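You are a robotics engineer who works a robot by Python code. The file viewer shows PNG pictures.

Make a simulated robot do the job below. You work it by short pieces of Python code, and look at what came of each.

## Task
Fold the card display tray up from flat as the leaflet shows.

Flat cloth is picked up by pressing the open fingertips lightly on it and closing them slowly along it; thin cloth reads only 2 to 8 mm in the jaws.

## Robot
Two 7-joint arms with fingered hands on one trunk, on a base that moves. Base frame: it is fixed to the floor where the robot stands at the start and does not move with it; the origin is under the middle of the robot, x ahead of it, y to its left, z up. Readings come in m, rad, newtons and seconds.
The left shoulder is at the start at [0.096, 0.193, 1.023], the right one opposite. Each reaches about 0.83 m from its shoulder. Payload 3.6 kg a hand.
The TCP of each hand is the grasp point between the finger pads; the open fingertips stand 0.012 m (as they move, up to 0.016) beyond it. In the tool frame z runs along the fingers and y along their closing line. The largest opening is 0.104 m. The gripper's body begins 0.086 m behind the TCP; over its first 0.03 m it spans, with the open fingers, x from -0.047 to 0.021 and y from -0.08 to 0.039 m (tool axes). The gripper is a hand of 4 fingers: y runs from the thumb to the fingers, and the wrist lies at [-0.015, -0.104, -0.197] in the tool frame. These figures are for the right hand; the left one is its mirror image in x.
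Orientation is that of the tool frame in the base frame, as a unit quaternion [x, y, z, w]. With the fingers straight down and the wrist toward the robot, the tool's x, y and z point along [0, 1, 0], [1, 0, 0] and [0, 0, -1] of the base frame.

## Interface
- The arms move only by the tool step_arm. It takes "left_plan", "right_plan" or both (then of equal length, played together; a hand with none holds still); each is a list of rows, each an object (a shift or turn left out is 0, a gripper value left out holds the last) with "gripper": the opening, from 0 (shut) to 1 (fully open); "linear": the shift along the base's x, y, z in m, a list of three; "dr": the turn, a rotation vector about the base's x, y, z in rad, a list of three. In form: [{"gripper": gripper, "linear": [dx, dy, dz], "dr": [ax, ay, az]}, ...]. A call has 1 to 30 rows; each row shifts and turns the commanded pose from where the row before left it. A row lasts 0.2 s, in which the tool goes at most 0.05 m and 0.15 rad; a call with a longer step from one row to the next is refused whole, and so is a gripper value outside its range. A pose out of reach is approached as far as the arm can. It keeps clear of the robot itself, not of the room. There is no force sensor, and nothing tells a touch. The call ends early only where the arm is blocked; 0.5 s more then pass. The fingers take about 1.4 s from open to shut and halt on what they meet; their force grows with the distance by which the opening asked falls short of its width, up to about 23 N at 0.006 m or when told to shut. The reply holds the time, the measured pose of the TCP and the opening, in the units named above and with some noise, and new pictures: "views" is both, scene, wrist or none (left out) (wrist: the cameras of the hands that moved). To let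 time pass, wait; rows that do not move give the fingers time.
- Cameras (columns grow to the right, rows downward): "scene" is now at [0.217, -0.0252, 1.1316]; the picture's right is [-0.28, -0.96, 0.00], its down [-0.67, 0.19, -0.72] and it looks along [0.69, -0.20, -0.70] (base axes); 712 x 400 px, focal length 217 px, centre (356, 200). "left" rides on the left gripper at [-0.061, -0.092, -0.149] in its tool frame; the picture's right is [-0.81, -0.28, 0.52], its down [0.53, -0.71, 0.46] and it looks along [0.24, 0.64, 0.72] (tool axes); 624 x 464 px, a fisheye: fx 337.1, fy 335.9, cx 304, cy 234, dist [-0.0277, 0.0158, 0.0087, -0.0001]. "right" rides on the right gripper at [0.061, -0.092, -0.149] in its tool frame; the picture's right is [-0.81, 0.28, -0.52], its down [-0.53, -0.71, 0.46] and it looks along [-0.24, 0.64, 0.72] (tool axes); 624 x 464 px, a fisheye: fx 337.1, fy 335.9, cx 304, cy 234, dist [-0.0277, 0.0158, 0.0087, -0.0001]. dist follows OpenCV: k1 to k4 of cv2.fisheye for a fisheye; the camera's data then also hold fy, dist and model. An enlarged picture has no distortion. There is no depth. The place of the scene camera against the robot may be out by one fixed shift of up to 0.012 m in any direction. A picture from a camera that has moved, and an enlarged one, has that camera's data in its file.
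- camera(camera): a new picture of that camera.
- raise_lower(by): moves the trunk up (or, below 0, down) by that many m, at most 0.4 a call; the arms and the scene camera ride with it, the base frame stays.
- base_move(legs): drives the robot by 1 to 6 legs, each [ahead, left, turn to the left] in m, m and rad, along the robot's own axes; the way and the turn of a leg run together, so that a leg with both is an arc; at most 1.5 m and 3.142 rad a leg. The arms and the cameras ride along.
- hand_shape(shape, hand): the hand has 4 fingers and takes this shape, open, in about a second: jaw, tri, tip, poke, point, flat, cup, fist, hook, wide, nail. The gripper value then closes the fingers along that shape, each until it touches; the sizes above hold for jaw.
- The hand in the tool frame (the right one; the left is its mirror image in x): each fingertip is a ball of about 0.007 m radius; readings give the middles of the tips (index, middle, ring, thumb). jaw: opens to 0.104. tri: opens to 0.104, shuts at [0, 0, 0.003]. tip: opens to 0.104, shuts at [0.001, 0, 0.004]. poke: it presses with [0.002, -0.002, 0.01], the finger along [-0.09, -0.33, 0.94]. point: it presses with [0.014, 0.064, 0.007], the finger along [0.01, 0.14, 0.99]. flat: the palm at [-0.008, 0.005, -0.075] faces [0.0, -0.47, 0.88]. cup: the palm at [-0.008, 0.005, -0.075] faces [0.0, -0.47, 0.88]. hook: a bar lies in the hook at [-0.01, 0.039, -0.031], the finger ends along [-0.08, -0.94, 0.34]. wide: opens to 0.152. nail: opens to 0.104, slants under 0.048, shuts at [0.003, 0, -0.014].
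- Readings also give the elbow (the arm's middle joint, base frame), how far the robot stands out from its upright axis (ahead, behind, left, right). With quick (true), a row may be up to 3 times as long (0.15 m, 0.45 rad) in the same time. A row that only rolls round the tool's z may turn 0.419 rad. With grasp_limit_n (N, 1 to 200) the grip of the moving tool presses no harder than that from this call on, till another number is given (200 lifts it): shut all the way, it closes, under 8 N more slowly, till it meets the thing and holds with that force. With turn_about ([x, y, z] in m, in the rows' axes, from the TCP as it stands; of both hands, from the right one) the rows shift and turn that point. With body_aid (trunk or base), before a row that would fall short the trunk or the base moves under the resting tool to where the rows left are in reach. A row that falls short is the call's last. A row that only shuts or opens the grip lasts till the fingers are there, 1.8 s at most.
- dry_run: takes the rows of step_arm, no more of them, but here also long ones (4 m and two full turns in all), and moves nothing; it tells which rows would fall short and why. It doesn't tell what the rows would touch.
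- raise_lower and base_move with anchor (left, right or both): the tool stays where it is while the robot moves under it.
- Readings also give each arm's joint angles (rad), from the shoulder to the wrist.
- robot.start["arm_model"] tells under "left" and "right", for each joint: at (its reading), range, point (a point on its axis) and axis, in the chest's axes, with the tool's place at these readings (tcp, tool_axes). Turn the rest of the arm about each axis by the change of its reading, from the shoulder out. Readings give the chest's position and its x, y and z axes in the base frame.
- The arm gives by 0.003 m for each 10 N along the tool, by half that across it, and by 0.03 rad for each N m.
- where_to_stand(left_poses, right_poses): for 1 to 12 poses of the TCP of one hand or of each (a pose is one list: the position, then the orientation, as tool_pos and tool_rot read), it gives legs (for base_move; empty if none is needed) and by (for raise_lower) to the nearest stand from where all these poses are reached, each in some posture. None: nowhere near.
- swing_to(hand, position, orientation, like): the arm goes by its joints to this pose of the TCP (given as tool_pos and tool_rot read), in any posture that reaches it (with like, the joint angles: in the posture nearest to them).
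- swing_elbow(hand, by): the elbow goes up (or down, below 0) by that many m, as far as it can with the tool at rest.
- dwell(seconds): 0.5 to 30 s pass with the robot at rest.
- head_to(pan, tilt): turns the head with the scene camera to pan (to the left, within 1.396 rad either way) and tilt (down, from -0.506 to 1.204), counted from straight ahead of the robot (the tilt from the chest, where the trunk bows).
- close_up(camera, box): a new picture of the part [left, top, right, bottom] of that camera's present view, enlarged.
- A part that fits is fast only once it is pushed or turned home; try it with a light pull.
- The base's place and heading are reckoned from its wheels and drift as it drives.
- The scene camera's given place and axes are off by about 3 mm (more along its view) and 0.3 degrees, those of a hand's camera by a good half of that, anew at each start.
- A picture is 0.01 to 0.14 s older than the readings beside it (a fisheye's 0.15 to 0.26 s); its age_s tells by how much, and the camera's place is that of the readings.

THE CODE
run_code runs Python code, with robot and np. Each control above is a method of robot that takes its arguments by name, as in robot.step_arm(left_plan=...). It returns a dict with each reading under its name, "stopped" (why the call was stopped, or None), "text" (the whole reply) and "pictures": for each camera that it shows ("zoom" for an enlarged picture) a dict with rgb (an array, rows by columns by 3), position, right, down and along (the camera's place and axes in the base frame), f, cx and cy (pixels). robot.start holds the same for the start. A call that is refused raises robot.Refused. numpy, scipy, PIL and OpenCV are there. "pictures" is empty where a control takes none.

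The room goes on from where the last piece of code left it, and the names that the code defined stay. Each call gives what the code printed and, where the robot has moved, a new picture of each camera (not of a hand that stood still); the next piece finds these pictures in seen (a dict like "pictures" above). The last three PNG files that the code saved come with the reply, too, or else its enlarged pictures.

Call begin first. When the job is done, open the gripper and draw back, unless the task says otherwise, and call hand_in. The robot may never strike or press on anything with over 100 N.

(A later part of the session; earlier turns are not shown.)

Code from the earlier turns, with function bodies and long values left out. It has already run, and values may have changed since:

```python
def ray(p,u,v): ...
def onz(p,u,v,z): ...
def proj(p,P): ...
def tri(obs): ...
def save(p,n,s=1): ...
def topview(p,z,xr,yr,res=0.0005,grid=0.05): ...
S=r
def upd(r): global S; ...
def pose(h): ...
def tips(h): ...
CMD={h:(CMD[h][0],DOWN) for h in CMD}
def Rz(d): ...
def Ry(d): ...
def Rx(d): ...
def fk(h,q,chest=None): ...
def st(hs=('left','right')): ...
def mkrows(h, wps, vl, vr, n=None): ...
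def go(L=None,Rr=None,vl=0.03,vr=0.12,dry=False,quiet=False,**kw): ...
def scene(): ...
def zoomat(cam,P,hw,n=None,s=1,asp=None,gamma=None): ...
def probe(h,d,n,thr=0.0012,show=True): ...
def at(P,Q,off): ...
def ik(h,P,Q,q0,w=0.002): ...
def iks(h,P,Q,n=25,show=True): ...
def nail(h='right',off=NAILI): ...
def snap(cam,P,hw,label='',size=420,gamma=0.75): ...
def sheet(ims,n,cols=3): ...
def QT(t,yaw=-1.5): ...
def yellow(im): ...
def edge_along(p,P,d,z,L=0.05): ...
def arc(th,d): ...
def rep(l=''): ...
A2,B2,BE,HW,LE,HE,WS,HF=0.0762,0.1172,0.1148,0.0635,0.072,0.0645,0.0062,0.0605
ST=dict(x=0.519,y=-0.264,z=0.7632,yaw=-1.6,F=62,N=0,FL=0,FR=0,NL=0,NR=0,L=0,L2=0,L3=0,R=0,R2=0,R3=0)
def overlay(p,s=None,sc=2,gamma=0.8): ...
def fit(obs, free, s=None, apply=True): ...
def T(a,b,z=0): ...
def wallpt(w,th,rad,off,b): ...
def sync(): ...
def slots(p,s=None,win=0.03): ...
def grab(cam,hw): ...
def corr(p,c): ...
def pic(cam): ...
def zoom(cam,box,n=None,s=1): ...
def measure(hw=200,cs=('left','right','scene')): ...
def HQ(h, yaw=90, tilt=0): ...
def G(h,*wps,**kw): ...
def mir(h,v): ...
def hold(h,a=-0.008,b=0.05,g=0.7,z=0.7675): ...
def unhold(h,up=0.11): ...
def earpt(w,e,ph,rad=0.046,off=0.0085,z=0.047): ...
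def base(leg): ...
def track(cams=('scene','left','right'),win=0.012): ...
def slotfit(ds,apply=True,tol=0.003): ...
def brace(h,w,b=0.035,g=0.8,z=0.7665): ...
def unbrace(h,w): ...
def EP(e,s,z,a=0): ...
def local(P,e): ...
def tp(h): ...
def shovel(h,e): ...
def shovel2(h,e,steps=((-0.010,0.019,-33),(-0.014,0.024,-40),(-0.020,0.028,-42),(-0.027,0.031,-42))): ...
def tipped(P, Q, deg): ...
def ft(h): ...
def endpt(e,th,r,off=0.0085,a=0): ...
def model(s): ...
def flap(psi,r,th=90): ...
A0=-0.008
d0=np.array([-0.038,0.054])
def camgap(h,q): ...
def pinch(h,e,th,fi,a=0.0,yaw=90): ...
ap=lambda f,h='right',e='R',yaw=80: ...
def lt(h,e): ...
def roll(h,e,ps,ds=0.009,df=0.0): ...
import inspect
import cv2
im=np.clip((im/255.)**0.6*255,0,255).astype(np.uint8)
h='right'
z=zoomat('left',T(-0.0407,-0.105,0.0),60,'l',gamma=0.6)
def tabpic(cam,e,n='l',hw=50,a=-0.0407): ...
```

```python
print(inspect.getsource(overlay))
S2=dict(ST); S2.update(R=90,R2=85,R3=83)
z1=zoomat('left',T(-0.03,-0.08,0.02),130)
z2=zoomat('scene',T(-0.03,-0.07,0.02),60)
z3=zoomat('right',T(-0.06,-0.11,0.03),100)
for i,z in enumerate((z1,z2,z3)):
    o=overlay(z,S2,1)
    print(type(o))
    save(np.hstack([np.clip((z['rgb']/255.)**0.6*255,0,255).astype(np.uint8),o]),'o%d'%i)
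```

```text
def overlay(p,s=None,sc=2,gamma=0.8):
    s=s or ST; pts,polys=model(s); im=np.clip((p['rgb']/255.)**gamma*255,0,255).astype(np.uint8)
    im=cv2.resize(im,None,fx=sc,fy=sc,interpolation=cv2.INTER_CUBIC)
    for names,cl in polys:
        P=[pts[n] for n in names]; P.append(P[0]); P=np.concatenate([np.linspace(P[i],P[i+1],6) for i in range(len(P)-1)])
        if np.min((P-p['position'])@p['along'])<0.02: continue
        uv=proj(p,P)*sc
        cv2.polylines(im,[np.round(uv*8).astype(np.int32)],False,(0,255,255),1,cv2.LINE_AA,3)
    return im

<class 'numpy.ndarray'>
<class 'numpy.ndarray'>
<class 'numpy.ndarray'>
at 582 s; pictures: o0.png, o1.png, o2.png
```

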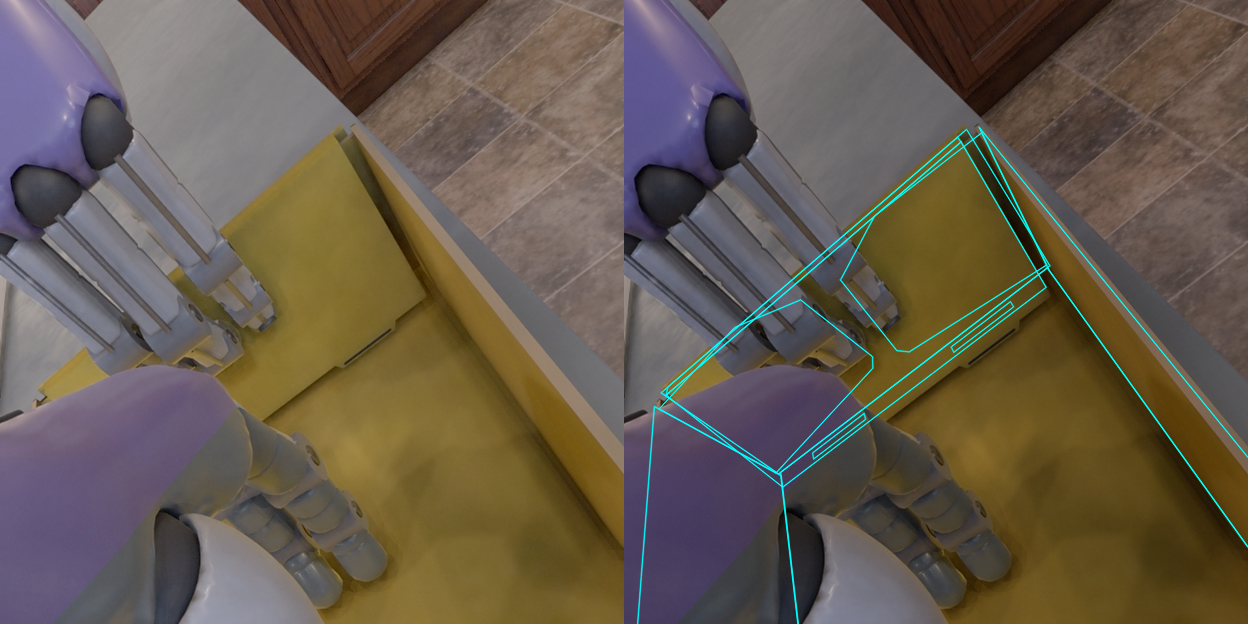

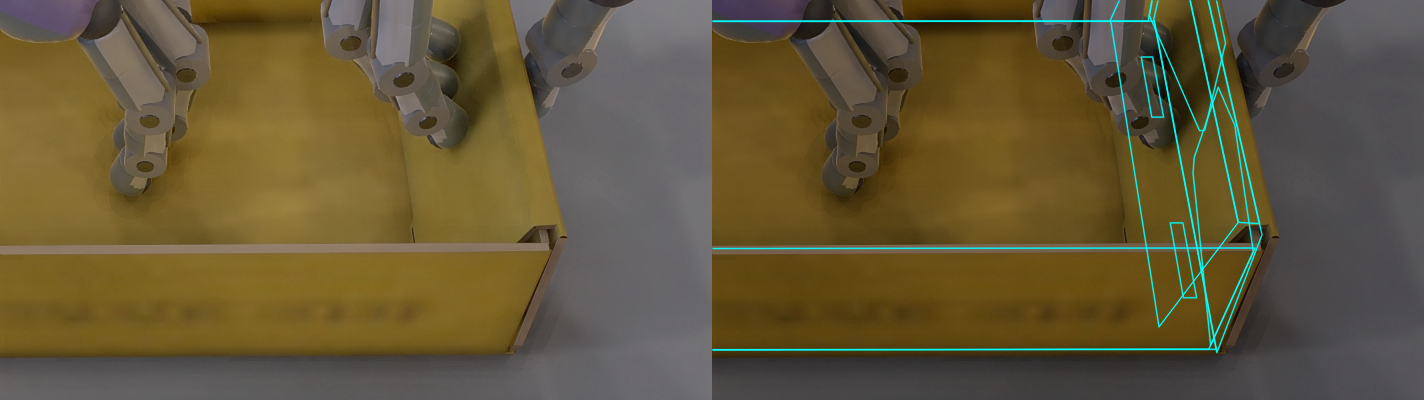

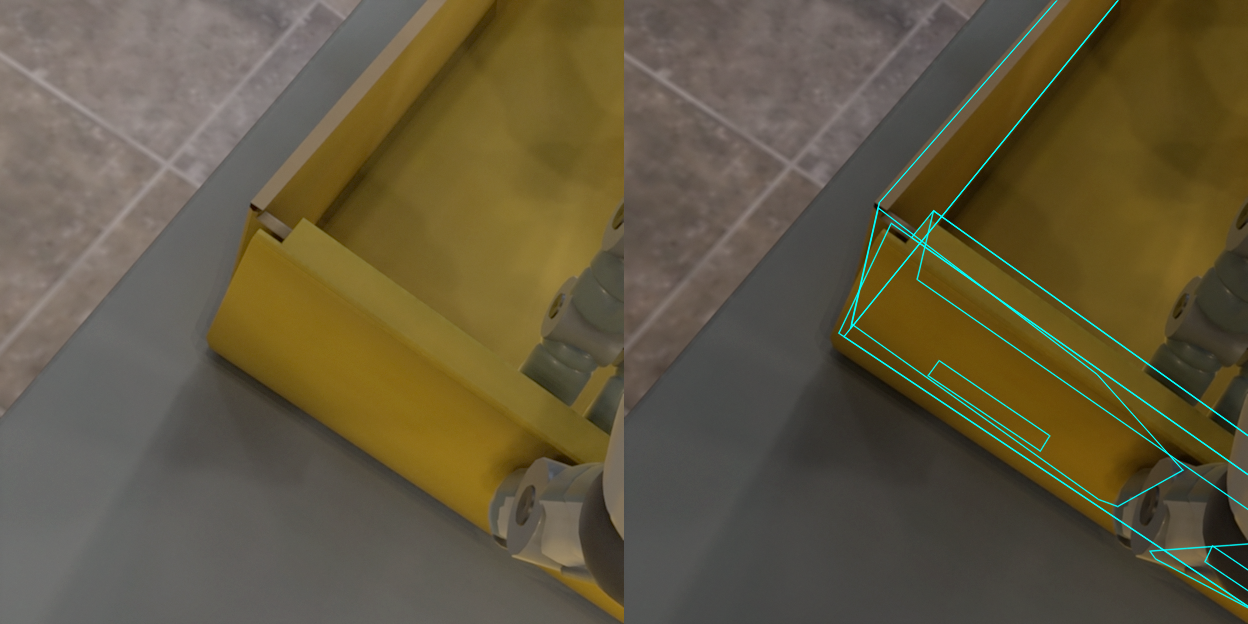

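```python
print([j['range'] for j in robot.start['arm_model']['right']['joints']] if 'joints' in robot.start['arm_model']['right'] else robot.start['arm_model']['right'])
G(h,(CMD[h][0]+[0,0,-0.003],None),vl=0.0015,quiet=True)
w1=pinch(h,'R',(0.0105,0.043),(-0.024,0.037),A0,95)
w2=pinch(h,'R',(0.0105,0.033),(-0.028,0.026),A0,95)
w3=pinch(h,'R',(0.0105,0.022),(-0.032,0.014),A0,95)
print(w1[2],w2[2],w3[2])
G(h,w1,vl=0.002,vr=0.03); print(lt(h,'R'))
G(h,w2,vl=0.003,vr=0.03); print(lt(h,'R'))
G(h,w3,vl=0.003,vr=0.03); print(lt(h,'R'))
upd(robot.dwell(seconds=0.5)); st()
tabpic('left','R',hw=80);
```

```text
{'at': [0.31154, 1.23587, 1.34443, 2.27015, 1.64811, -1.9511, 0.4016], 'range': [[-1.15192, 2.96706], [-0.40143, 2.56563], [-2.56563, 2.56563], [0.03491, 2.51327], [-2.86234, 2.86234], [-2.00713, 2.00713], [-3.00197, 3.00197]], 'point': [[0.02, -0.1246, 0.0], [0.02, -0.1926, 0.0], [0.0294, -0.281, -0.0293], [0.0494, -0.4966, -0.07], [0.0396, -0.4903, 0.0259], [0.0166, -0.4192, 0.2069], [0.0694, -0.4192, 0.1915]], 'axis': [[0.0, -1.0, 0.0], [-0.9519, 0.0, -0.3065], [0.1007, -0.9445, -0.3128], [-0.9926, -0.0738, -0.097], [-0.1173, 0.363, 0.9244], [0.1096, -0.9204, 0.3753], [0.96, 0.0002, -0.2798]], 'slides': [False, False, False, False, False, False, False], 'tcp': [0.2183, -0.4041, 0.1114], 'tool_axes': [[-0.0002, 1.0, 0.0], [0.8013, 0.0001, 0.5983], [0.5983, 0.0001, -0.8013]]}
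0.19247935182486786 0.23203066929083002 0.2715998762724753
right pos [ 0.4811 -0.3616  0.8074] err mm [-0.6 -1.8  1. ] rot err deg [-0.1 -0.  -0.4] w 0.0201 jaw q [1.806, 0.693, -1.014, 1.763, 1.611, -1.538, -0.674]
[[-0.0216, 0.0369], [-0.0228, 0.0378], [-0.0216, 0.0425], [0.012, 0.0434]]
right pos [ 0.4823 -0.3579  0.7981] err mm [ 0.7 -0.1  2.2] rot err deg [-0.1 -0.  -0.4] w 0.0245 jaw q [1.792, 0.686, -1.025, 1.763, 1.59, -1.525, -0.675]
[[-0.0269, 0.0272], [-0.0286, 0.028], [-0.0297, 0.0315], [0.011, 0.0346]]
right pos [ 0.4816 -0.3558  0.7874] err mm [-0.  -0.1  3. ] rot err deg [-0.4 -0.1 -0.2] w 0.0288 jaw q [1.773, 0.681, -1.037, 1.763, 1.566, -1.511, -0.677]
[[-0.0304, 0.0159], [-0.0319, 0.0157], [-0.0339, 0.0208], [0.011, 0.0253]]
left pos [ 0.4848 -0.205   0.7757] err mm [ 1.5 -1.2  8.7] rot err deg [-0.6 -0.4 -0.1] w 0.063 jaw q [1.829, 0.719, -1.204, 1.773, 1.655, -1.196, -0.614]
right pos [ 0.4815 -0.3558  0.7875] err mm [-0.1 -0.1  3.1] rot err deg [-0.4 -0.1 -0.2] w 0.0288 jaw q [1.775, 0.681, -1.037, 1.763, 1.566, -1.511, -0.677]
at 587 s; pictures: scene, right, l.png
```

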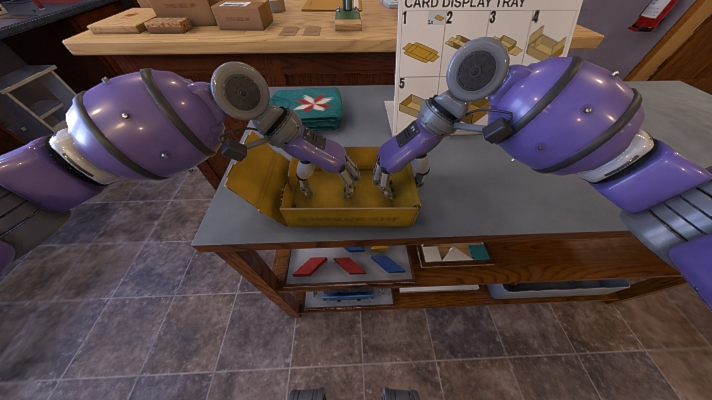

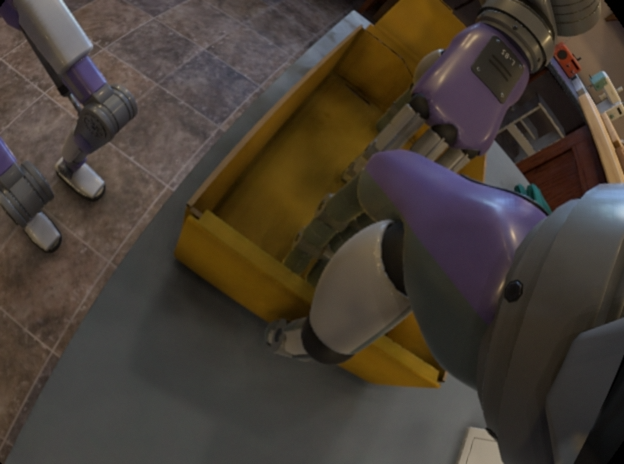

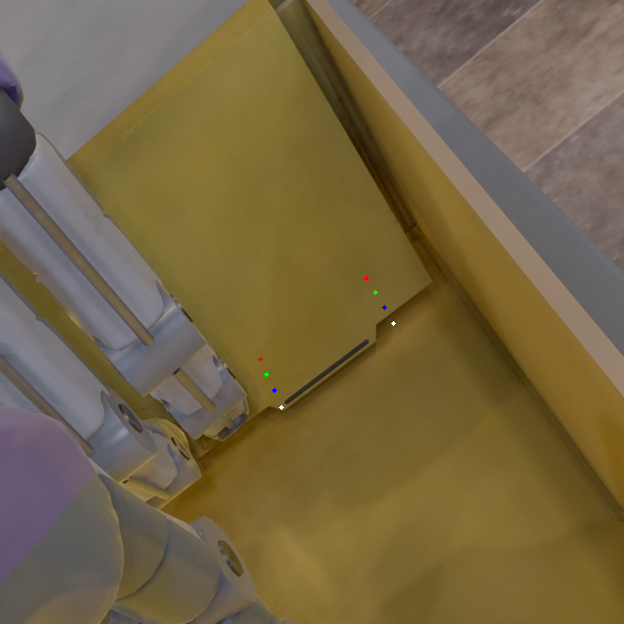

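```python
ims=[]
for sf in (-0.027,-0.022,-0.017,-0.012):
    w=pinch(h,'R',(0.0095,0.024),(sf,0.016+(sf+0.032)*0.15),A0,95)
    G(h,w,vl=0.001,vr=0.03); upd(robot.dwell(seconds=0.5)); print(round(w[2],3),lt(h,'R'))
    ims.append(tabpic('left','R',n=None,hw=60))
sheet(ims,'l',2)
```

```text
right pos [ 0.481  -0.3591  0.787 ] err mm [-0.6 -1.4  0.2] rot err deg [-0.1  0.  -0.6] w 0.0219 jaw q [1.778, 0.682, -1.037, 1.763, 1.566, -1.52, -0.674]
0.214 [[-0.0235, 0.0172], [-0.0254, 0.0179], [-0.0231, 0.0221], [0.0107, 0.027]]
right pos [ 0.4821 -0.3616  0.7882] err mm [ 0.4 -1.4  1.1] rot err deg [-0.2 -0.3 -0.3] w 0.0178 jaw q [1.798, 0.695, -1.061, 1.768, 1.571, -1.506, -0.674]
0.165 [[-0.0213, 0.0194], [-0.0229, 0.0196], [-0.0202, 0.0231], [0.0094, 0.027]]
right pos [ 0.4823 -0.3631  0.7882] err mm [ 0.6 -0.4  0.7] rot err deg [-0.  -0.3 -0.4] w 0.0144 jaw q [1.799, 0.696, -1.061, 1.766, 1.571, -1.515, -0.675]
0.117 [[-0.0161, 0.0192], [-0.0177, 0.0203], [-0.0159, 0.0227], [0.0086, 0.0268]]
right pos [ 0.4809 -0.3658  0.7895] err mm [-0.8 -0.7  1.6] rot err deg [-0.  -0.3 -0.3] w 0.0097 jaw q [1.805, 0.696, -1.066, 1.77, 1.564, -1.524, -0.67]
0.068 [[-0.0115, 0.0209], [-0.0113, 0.0218], [-0.0124, 0.0248], [0.009, 0.0268]]
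at 593 s; pictures: scene, right, l.png
```

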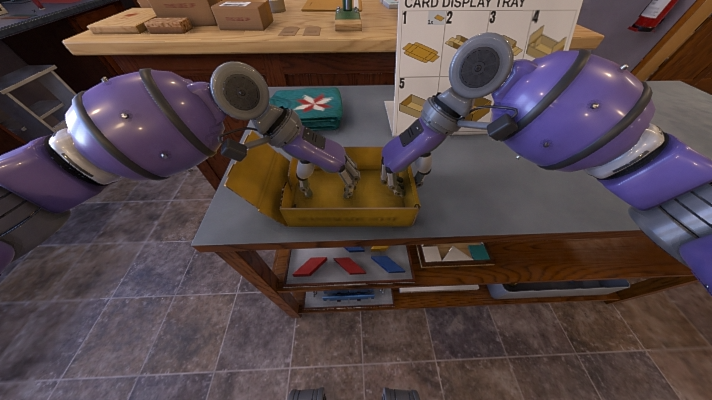

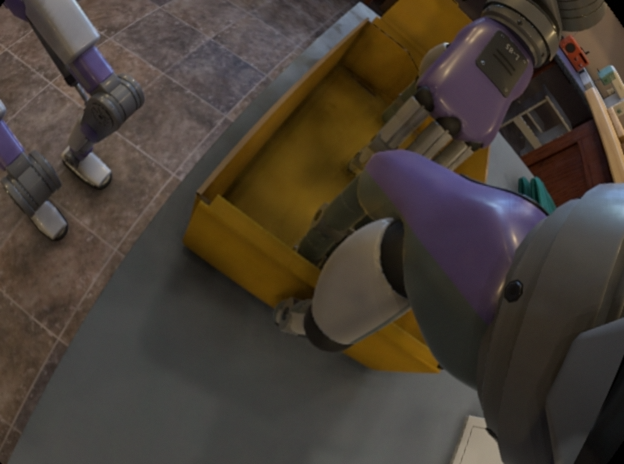

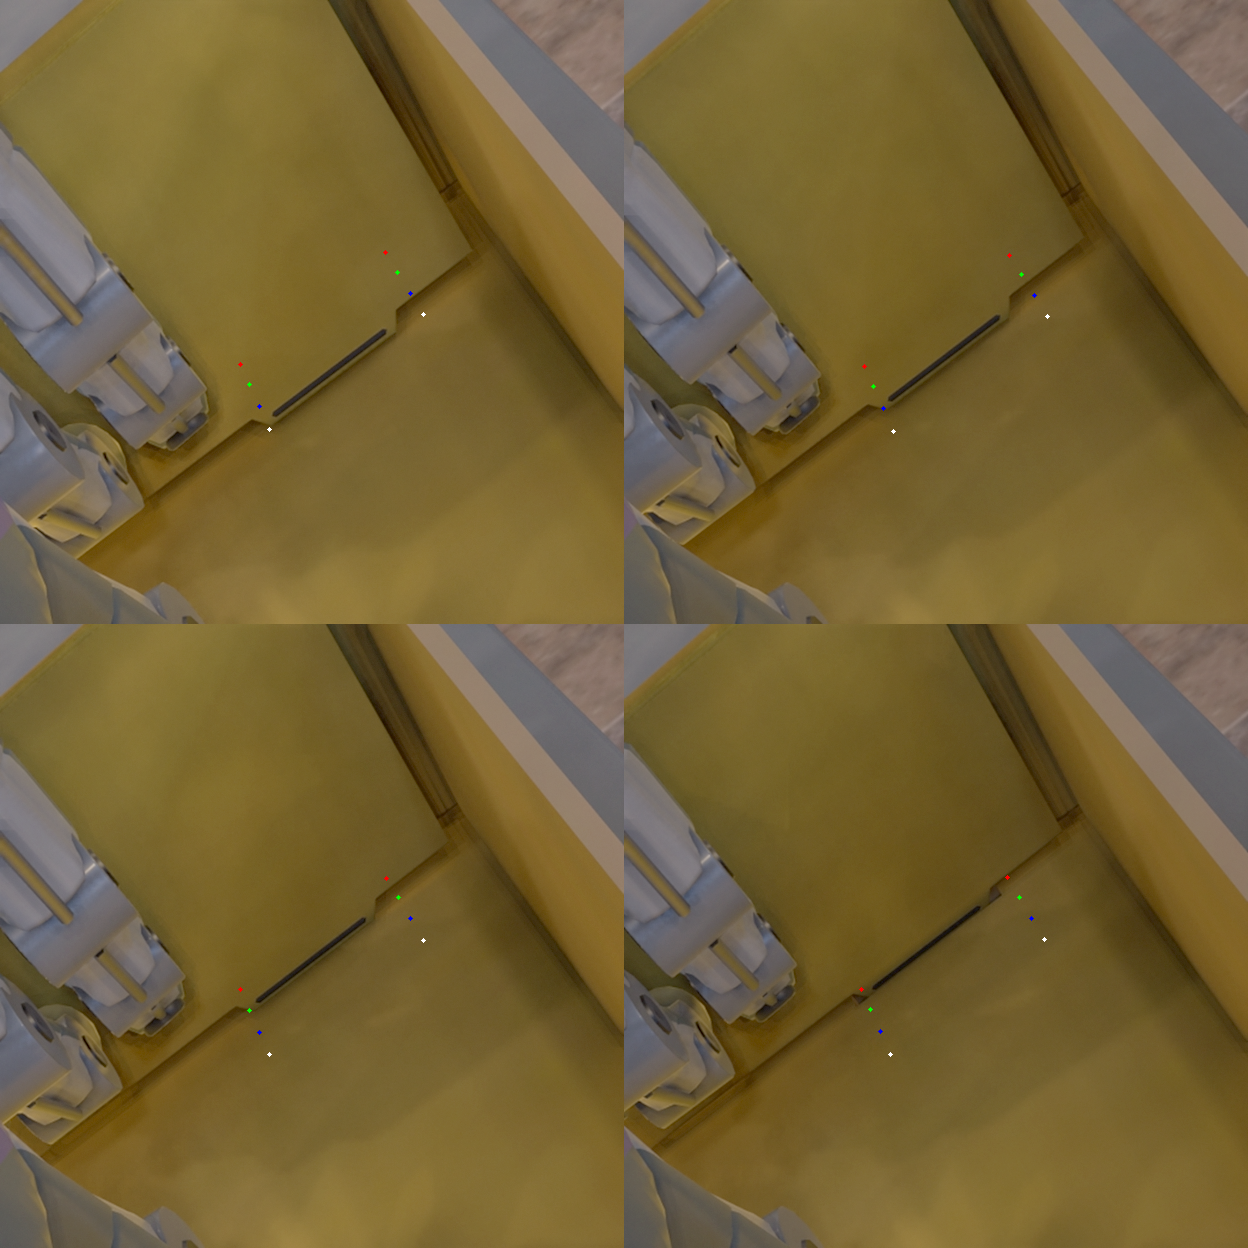

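```python
ims=[]
G(h,(None,None,0.0)); upd(robot.dwell(seconds=0.6)); st([h]); print(lt(h,'R'))
ims.append(tabpic('left','R',n=None,hw=40))
G(h,(CMD[h][0]+[0,0,-0.002],None),vl=0.001); upd(robot.dwell(seconds=0.6)); st([h]); print(lt(h,'R'))
ims.append(tabpic('left','R',n=None,hw=40))
sheet(ims,'l',2)
z2=zoomat('scene',T(-0.03,-0.07,0.02),60,'s',gamma=0.6)
```

```text
right pos [ 0.4811 -0.3656  0.7898] err mm [-0.6 -0.5  1.9] rot err deg [-0.  -0.3 -0.3] w 0.0078 jaw q [1.805, 0.696, -1.066, 1.77, 1.564, -1.524, -0.67]
right pos [ 0.4811 -0.3656  0.7897] err mm [-0.6 -0.5  1.8] rot err deg [-0.  -0.3 -0.3] w 0.0078 jaw q [1.805, 0.695, -1.066, 1.77, 1.564, -1.524, -0.67]
[[-0.0098, 0.0201], [-0.0109, 0.0222], [-0.0115, 0.0262], [0.0088, 0.027]]
right pos [ 0.481  -0.3656  0.7895] err mm [-0.7 -0.5  3.6] rot err deg [ 0.1 -0.3 -0.2] w 0.0078 jaw q [1.803, 0.696, -1.065, 1.77, 1.564, -1.522, -0.672]
right pos [ 0.481  -0.3656  0.7895] err mm [-0.7 -0.5  3.6] rot err deg [ 0.1 -0.3 -0.2] w 0.0078 jaw q [1.803, 0.696, -1.065, 1.77, 1.564, -1.522, -0.672]
[[-0.0098, 0.02], [-0.0109, 0.0221], [-0.0116, 0.026], [0.0088, 0.0268]]
at 596 s; pictures: scene, right, l.png, s.png
```

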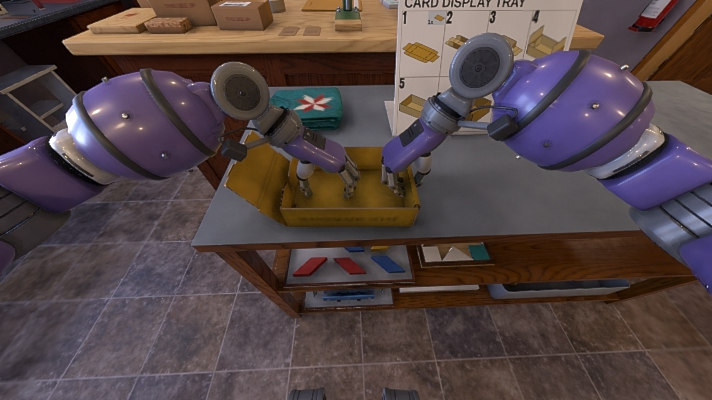

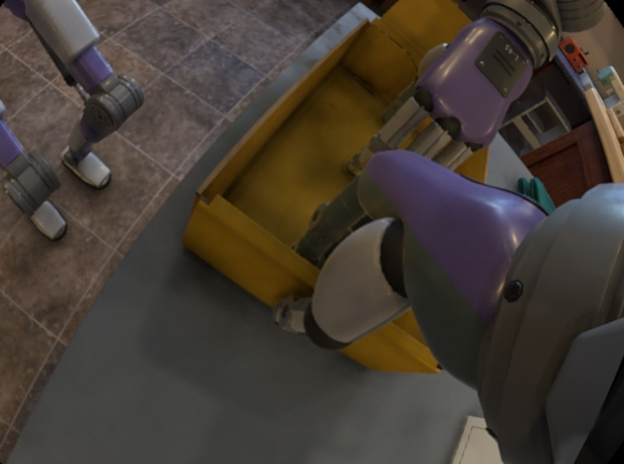

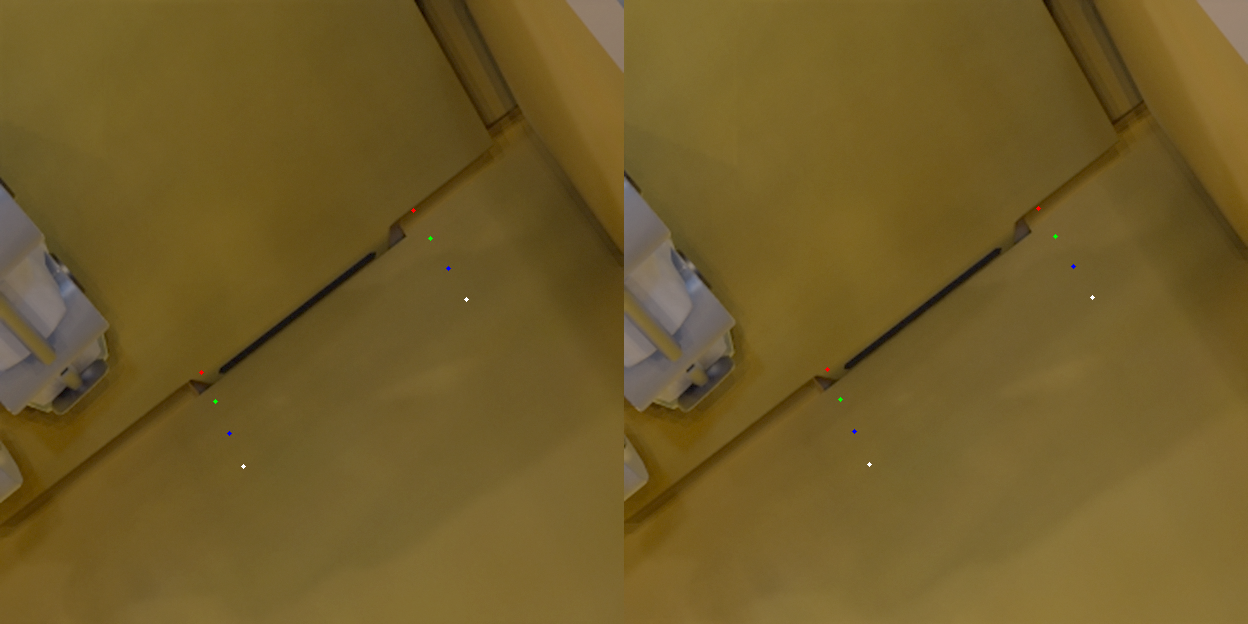

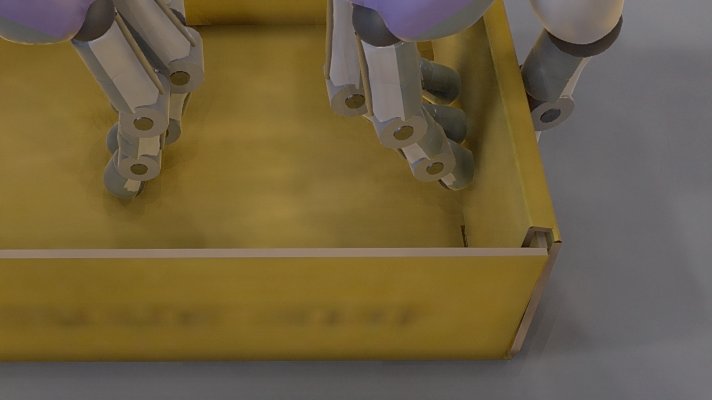

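```python
ims=[]
G(h,(CMD[h][0]+[0,0,0.002],None),vl=0.001,quiet=True)
for g in (0.1,0.2,0.32,0.45):
    G(h,(None,None,g),quiet=True); upd(robot.dwell(seconds=0.6)); st([h]); print(lt(h,'R'))
    ims.append(tabpic('left','R',n=None,hw=70))
sheet(ims,'l',2)
z2=zoomat('scene',T(-0.03,-0.07,0.02),60,'s',gamma=0.6)
```

```text
right pos [ 0.4809 -0.3661  0.7898] err mm [-0.8 -1.   1.9] rot err deg [-0.1 -0.2 -0.5] w 0.0119 jaw q [1.805, 0.696, -1.066, 1.77, 1.564, -1.525, -0.67]
[[-0.0114, 0.0201], [-0.0124, 0.0224], [-0.0116, 0.0243], [0.0112, 0.0273]]
right pos [ 0.4818 -0.3663  0.7896] err mm [ 0.1 -1.2  1.7] rot err deg [-0.1 -0.2 -0.5] w 0.0208 jaw q [1.805, 0.696, -1.065, 1.77, 1.564, -1.525, -0.67]
[[-0.0164, 0.0183], [-0.0176, 0.0183], [-0.0207, 0.0226], [0.0179, 0.0274]]
right pos [ 0.4818 -0.3663  0.7896] err mm [ 0.1 -1.2  1.7] rot err deg [-0.1 -0.2 -0.5] w 0.0315 jaw q [1.805, 0.696, -1.065, 1.77, 1.564, -1.525, -0.67]
[[-0.0227, 0.0169], [-0.023, 0.0176], [-0.0261, 0.0215], [0.0233, 0.0288]]
right pos [ 0.4818 -0.3663  0.7896] err mm [ 0.1 -1.2  1.7] rot err deg [-0.1 -0.2 -0.5] w 0.045 jaw q [1.805, 0.696, -1.065, 1.77, 1.564, -1.525, -0.67]
[[-0.0284, 0.0156], [-0.0301, 0.0156], [-0.0331, 0.0192], [0.03, 0.0301]]
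at 603 s; pictures: scene, right, l.png, s.png
```

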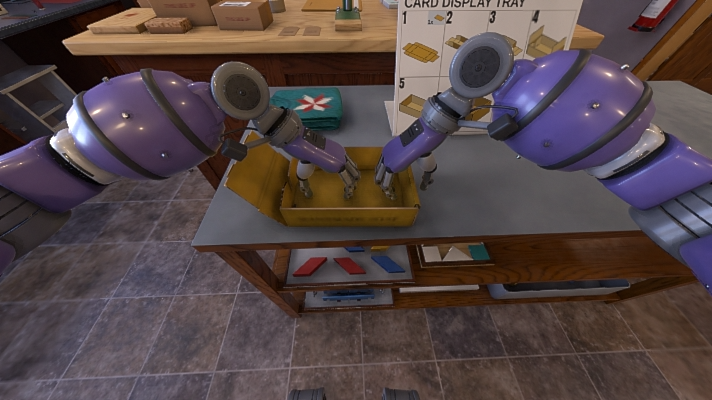

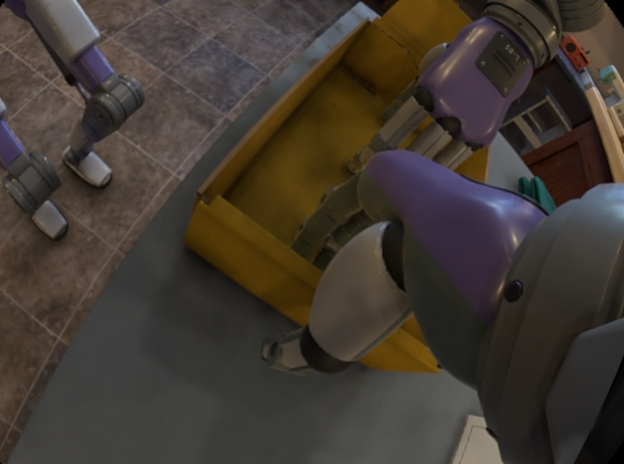

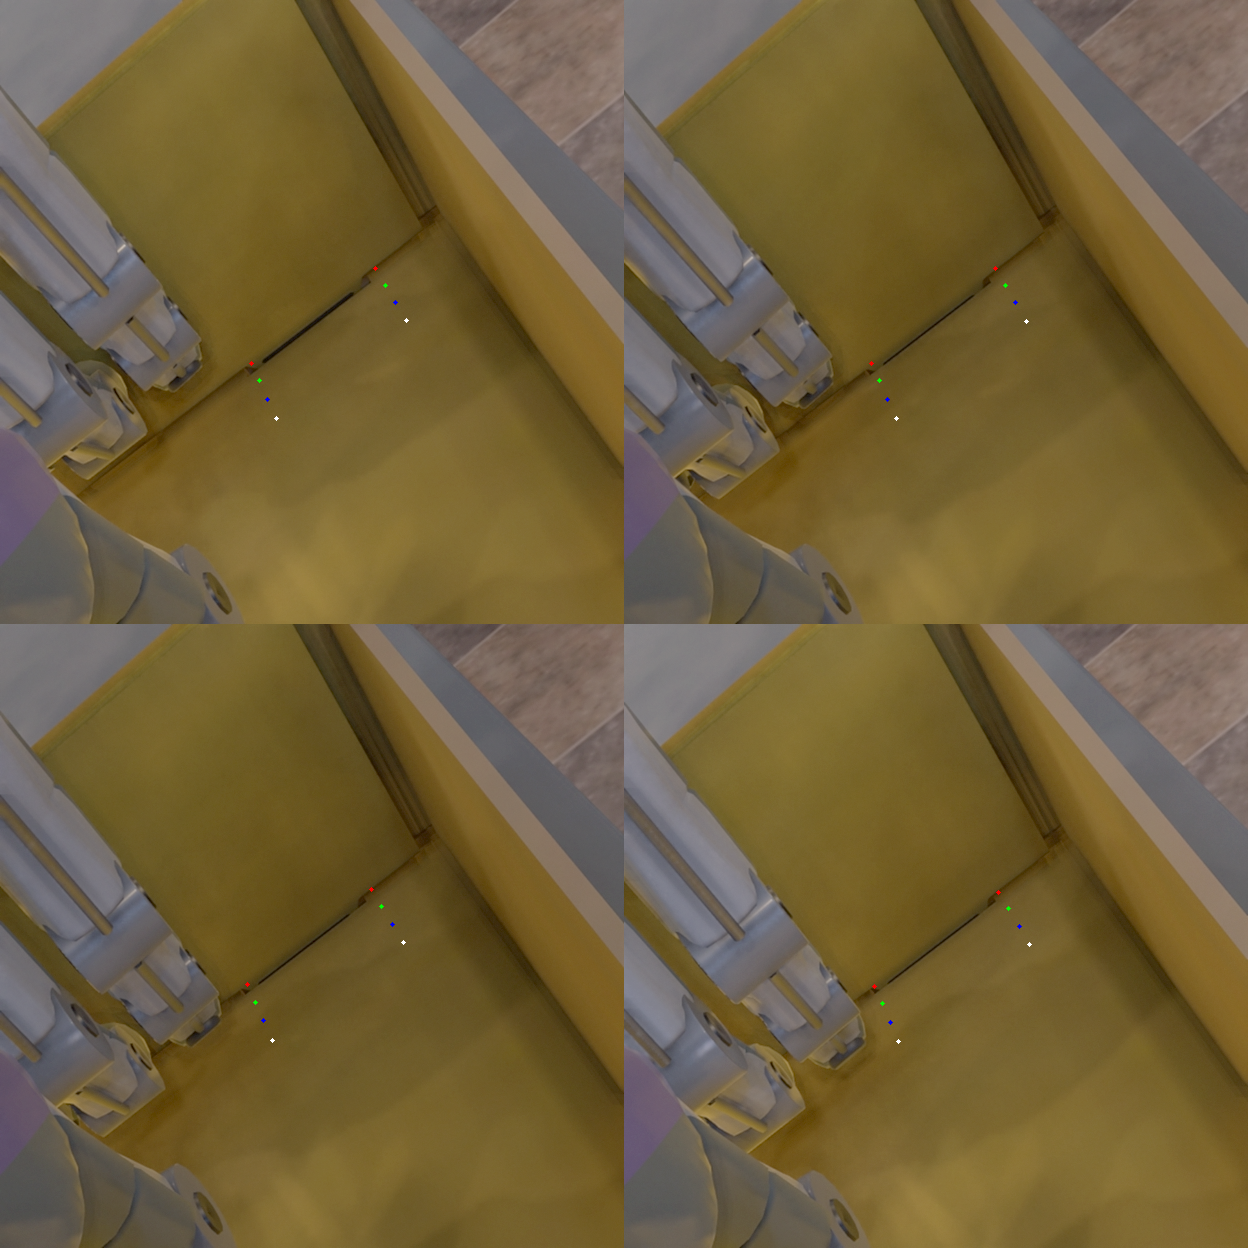

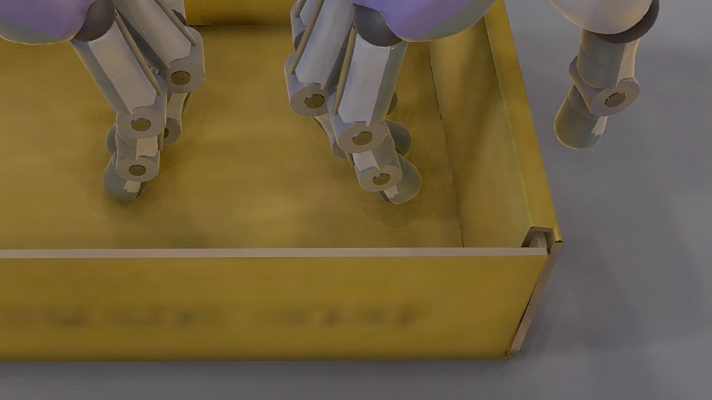

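```python
G('right',(CMD['right'][0]+[0,0,0.03],None),vl=0.006,quiet=True)
G('right',(CMD['right'][0]+[0,0,0.075],None),vl=0.015)
unhold('left',0.115); st()
upd(robot.dwell(seconds=0.6))
S2=dict(ST); S2.update(R=90,R2=90,R3=90)
z1=zoomat('left',T(-0.03,-0.06,0.02),150)
z2=zoomat('scene',T(0,0.03,0.02),110)
z3=zoomat('right',T(0,0.05,0.03),150)
for i,z in enumerate((z1,z2,z3)):
    o=overlay(z,S2,1)
    save(np.hstack([np.clip((z['rgb']/255.)**0.6*255,0,255).astype(np.uint8),o]),'o%d'%i)
```

```text
right pos [ 0.4825 -0.3642  0.8955] err mm [0.8 0.9 2.6] rot err deg [-0.1 -0.2 -0.4] w 0.045 jaw q [1.995, 0.644, -0.97, 1.724, 1.703, -1.712, -0.581]
left pos [ 0.4837 -0.2051  0.8962] err mm [ 0.4 -1.3  2.2] rot err deg [ 0.2 -0.2 -0.2] w 0.0645 jaw q [2.047, 0.681, -1.103, 1.756, 1.801, -1.403, -0.49]
right pos [ 0.483  -0.3644  0.8951] err mm [1.3 0.7 2.2] rot err deg [-0.1 -0.1 -0.6] w 0.045 jaw q [1.991, 0.644, -0.97, 1.724, 1.702, -1.71, -0.581]
at 609 s; pictures: scene, right, left, o0.png, o1.png, o2.png
```

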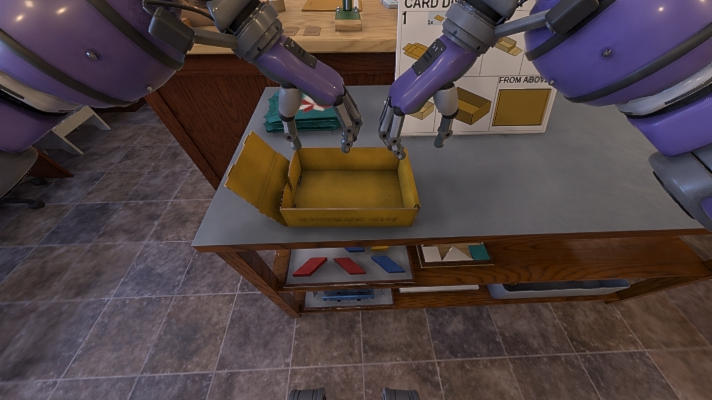

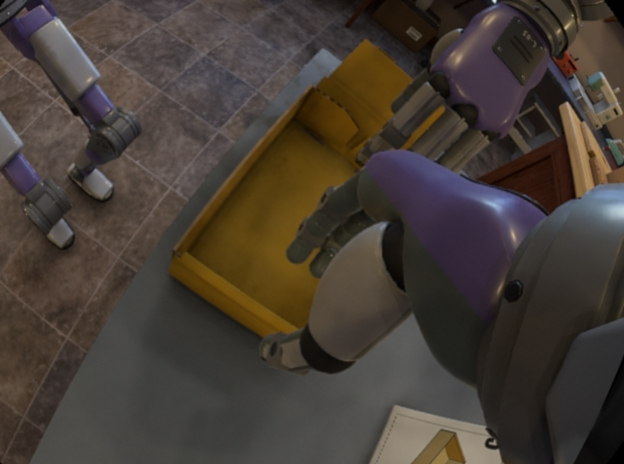

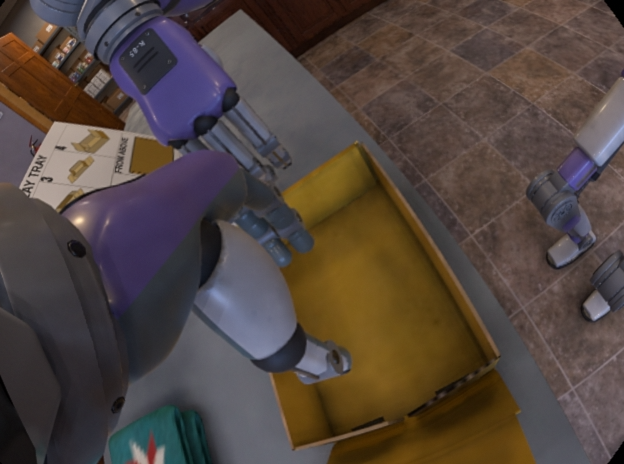

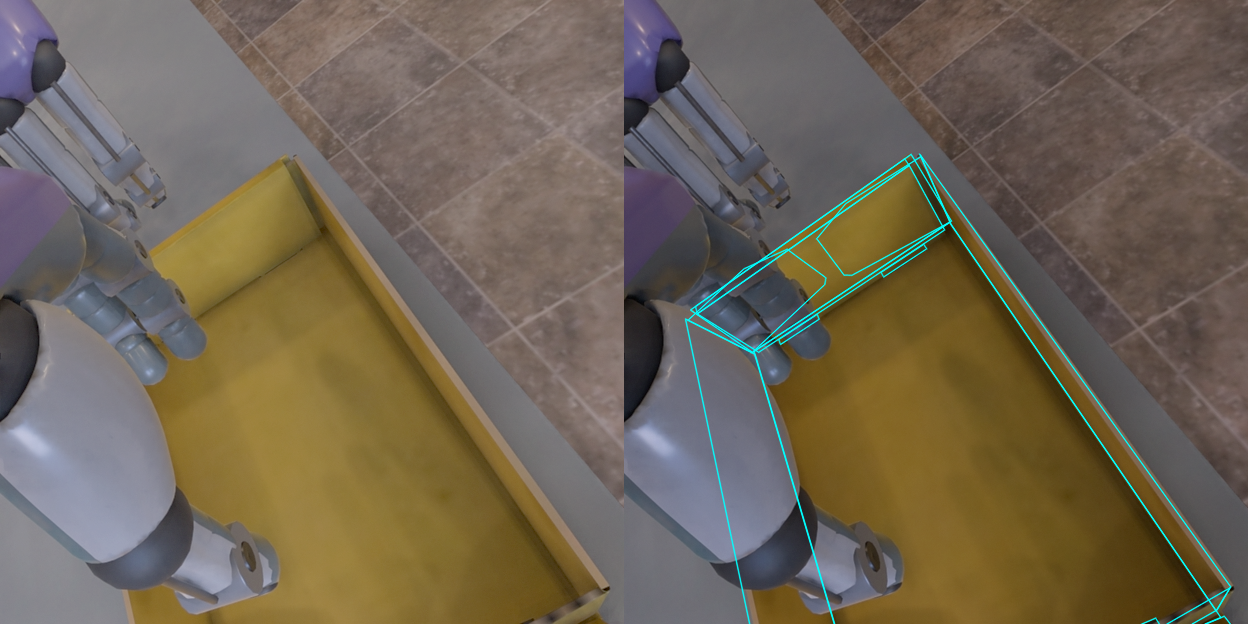

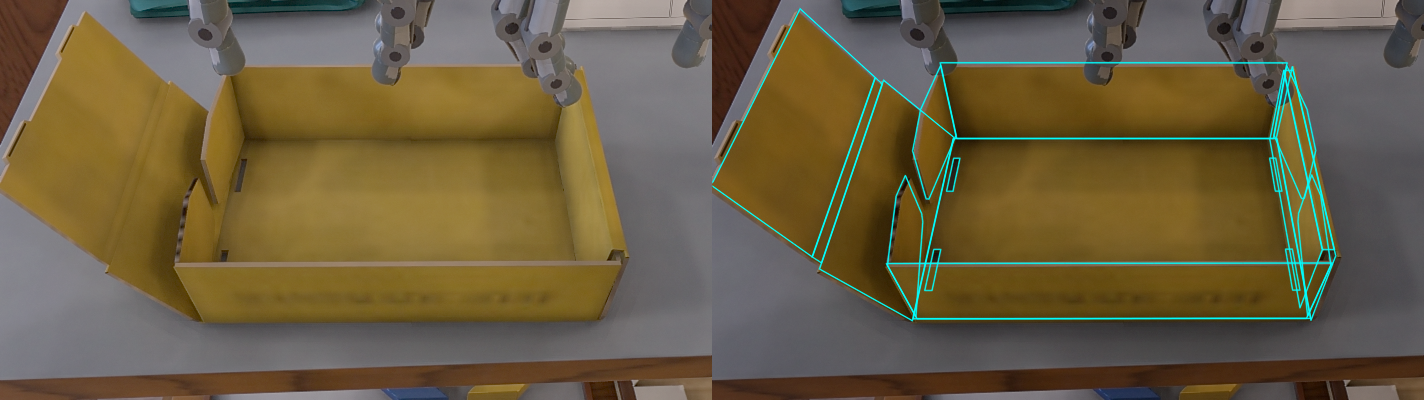

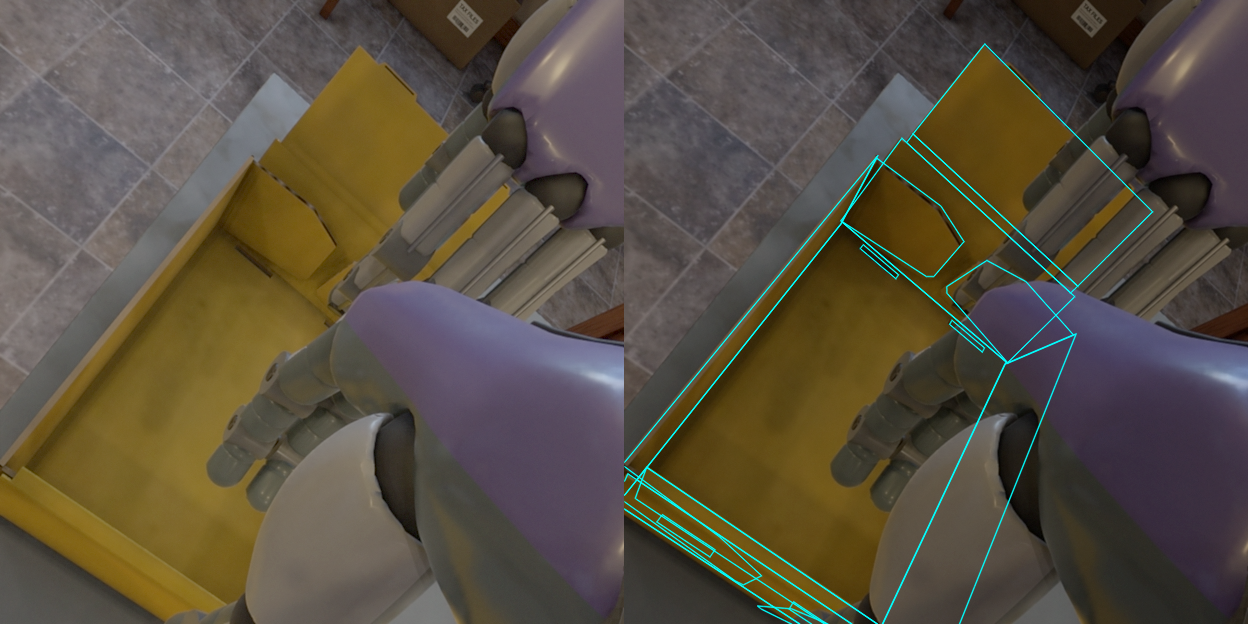

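```python
h='left';e='L'
def apl(f,yaw=80): return pinch('left','L',np.array(f)-d0,f,A0,yaw)
p1=pinch(h,e,(0.025,0.135),(-0.04,0.135),A0,85)
p2=pinch(h,e,(0.11,0.128),(0.05,0.145),A0,80)
p3=pinch(h,e,(0.15,0.095),(0.10,0.137),A0,80)
p4=apl((0.12,0.115)); p5=apl((0.105,0.088))
G(h,p1,p2,p3,p4,p5,dry=True,vl=0.04,vr=0.14)
```

```text
12 every row is in reach
left fingertips at the last pose, as now bent (base frame): [[0.478, -0.034, 0.859], [0.494, -0.031, 0.859], [0.51, -0.025, 0.861], [0.475, 0.013, 0.795]]
at 609 s; pictures: scene
```

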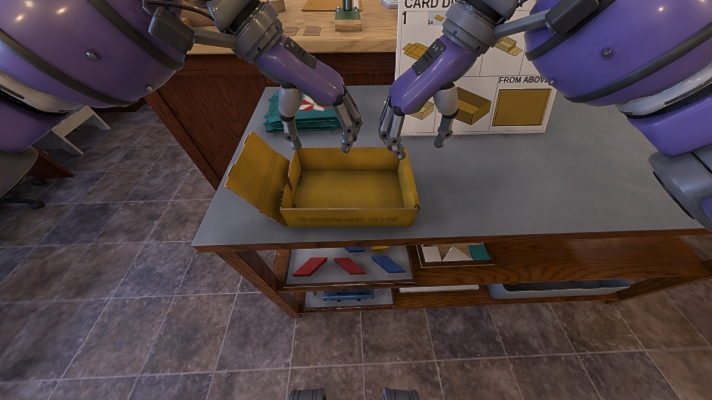

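```python
print([k for k in S.keys()])
def qof(h):
    for k in S:
        if h in k and 'joint' in k: return np.array(S[k])
q=qof('left'); print(q,camgap('left',q), camgap('right',qof('right')))
for p in (p1,p2,p3,p4,p5):
    q,er,m=ik('left',p[0],p[1],q); print(np.round(p[0],3),np.round(q,2),round(er,4),round(m,2),camgap('left',q),round(p[2],2))
```

```text
['stopped', 'text', 'time_s', 'left_tool_pos', 'left_tool_rot', 'left_grip_width', 'left_shape', 'left_fingertips', 'left_joint angles', 'left_elbow', 'right_tool_pos', 'right_tool_rot', 'right_grip_width', 'right_shape', 'right_fingertips', 'right_joint angles', 'right_elbow', 'trunk travel left (down, up)', 'robot x, y, heading', 'stands out', 'chest position', 'chest axes', 'head pan, tilt', 'pictures']
[ 2.049  0.679 -1.103  1.754  1.801 -1.405 -0.489] (0.075, array([0.33, 0.11, 0.99]), array([ 0.5 , -0.11,  1.1 ])) (0.059, array([ 0.34, -0.62,  0.98]), array([ 0.5 , -0.42,  1.11]))
[ 0.48  -0.14   0.901] [ 2.01  0.87 -1.05  1.81  1.87 -1.4  -0.54] 0.0 0.6 (0.073, array([0.29, 0.16, 0.99]), array([ 0.48, -0.03,  1.1 ])) 0.48
[ 0.479 -0.052  0.903] [ 1.79  1.18 -0.9   1.77  2.17 -1.26 -0.88] 0.0 0.7 (0.069, array([0.21, 0.21, 0.98]), array([0.47, 0.1 , 1.06])) 0.46
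[ 0.478 -0.006  0.882] [ 1.42  1.28 -0.76  1.56  2.68 -1.22 -1.44] 0.0 0.18 (0.066, array([0.17, 0.23, 0.96]), array([0.46, 0.2 , 0.97])) 0.48
[0.478 0.009 0.853] [ 1.17  1.17 -0.59  1.38  2.86 -1.35 -1.67] 0.0 0.0 (0.062, array([0.17, 0.21, 0.92]), array([0.45, 0.23, 0.88])) 0.49
[ 0.478 -0.006  0.826] [ 1.14  1.13 -0.61  1.39  2.84 -1.32 -1.72] 0.0 0.02 (0.065, array([0.17, 0.21, 0.9 ]), array([0.45, 0.21, 0.85])) 0.49
at 609 s; pictures: none, as the robot has not moved
```

```python
G(h,p1,p2,vl=0.02,vr=0.1); print(camgap(h,qof(h)),lt(h,e))
G(h,p3,vl=0.015,vr=0.08); print(camgap(h,qof(h)),lt(h,e))
```

```text
left pos [ 0.48   -0.0523  0.9083] err mm [ 1.3 -0.5  5.5] rot err deg [-0.1 -0.4 -0.2] w 0.0469 jaw q [1.796, 1.169, -0.888, 1.752, 2.162, -1.271, -0.88]
(0.068, array([0.21, 0.21, 0.98]), array([0.47, 0.1 , 1.07])) [[0.0486, 0.1498], [0.0517, 0.1493], [0.0552, 0.1528], [0.1101, 0.1332]]
left pos [ 0.4795 -0.0068  0.8868] err mm [ 1.4 -1.   5.1] rot err deg [ 0.2 -0.3 -0. ] w 0.049 jaw q [1.422, 1.272, -0.738, 1.56, 2.662, -1.227, -1.422]
(0.065, array([0.17, 0.22, 0.96]), array([0.46, 0.2 , 0.97])) [[0.0984, 0.1411], [0.1015, 0.1417], [0.1056, 0.1444], [0.149, 0.0997]]
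at 612 s; pictures: scene, left
```

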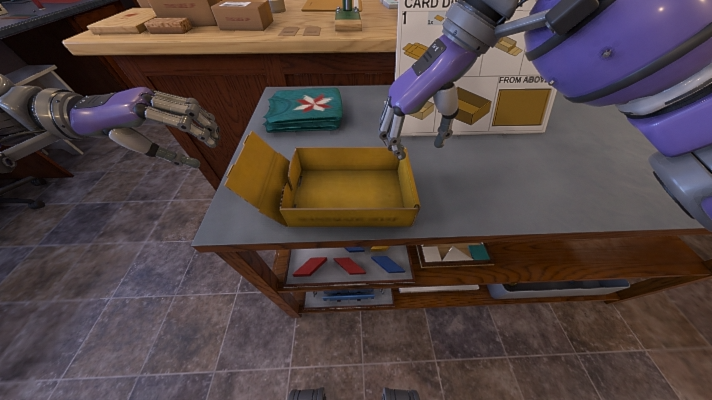

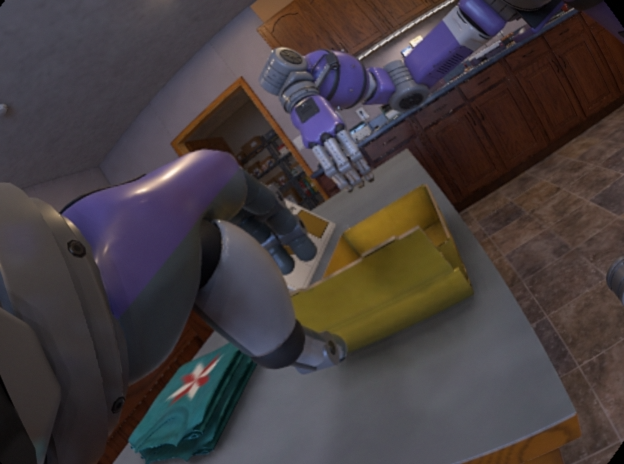

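```python
P=T(-0.005,-0.044); Q=HQ('right',90,1.5)
G('right',([P[0],P[1],0.875],Q,0.56),vl=0.015,vr=0.06,quiet=True)
G('right',([P[0],P[1],0.785],Q),vl=0.012)
G('right',([P[0],P[1],0.7675],Q),vl=0.004)
print(lt('right','R'))
G(h,p4,p5,vl=0.01,vr=0.06); print(camgap(h,qof(h)),lt(h,e))
z2=zoomat('scene',T(0,0.05,0.02),130,'s',gamma=0.7,s=1.6)
```

```text
right pos [ 0.4835 -0.2934  0.7867] err mm [-0.6  0.4  1.7] rot err deg [-0.1  0.  -0.3] w 0.0568 jaw q [1.735, 0.607, -1.035, 1.761, 1.55, -1.347, -0.565]
right pos [ 0.4837 -0.2929  0.7746] err mm [-0.4  0.9  7.1] rot err deg [ 0.6 -0.2 -0.3] w 0.0569 jaw q [1.707, 0.609, -1.035, 1.749, 1.541, -1.323, -0.592]
[[-0.1097, 0.0065], [-0.1103, 0.0058], [-0.1101, 0.0108], [-0.0371, 0.0092]]
left pos [ 0.479  -0.0092  0.831 ] err mm [ 1.  -3.   4.8] rot err deg [ 0.3 -0.4  0. ] w 0.0501 jaw q [1.056, 1.059, -0.422, 1.391, 2.716, -1.349, -1.627]
(0.061, array([0.16, 0.2 , 0.88]), array([0.45, 0.21, 0.86])) [[0.1004, 0.0925], [0.1046, 0.0921], [0.1093, 0.0945], [0.1399, 0.0387]]
at 620 s; pictures: scene, right, left, s.png
```

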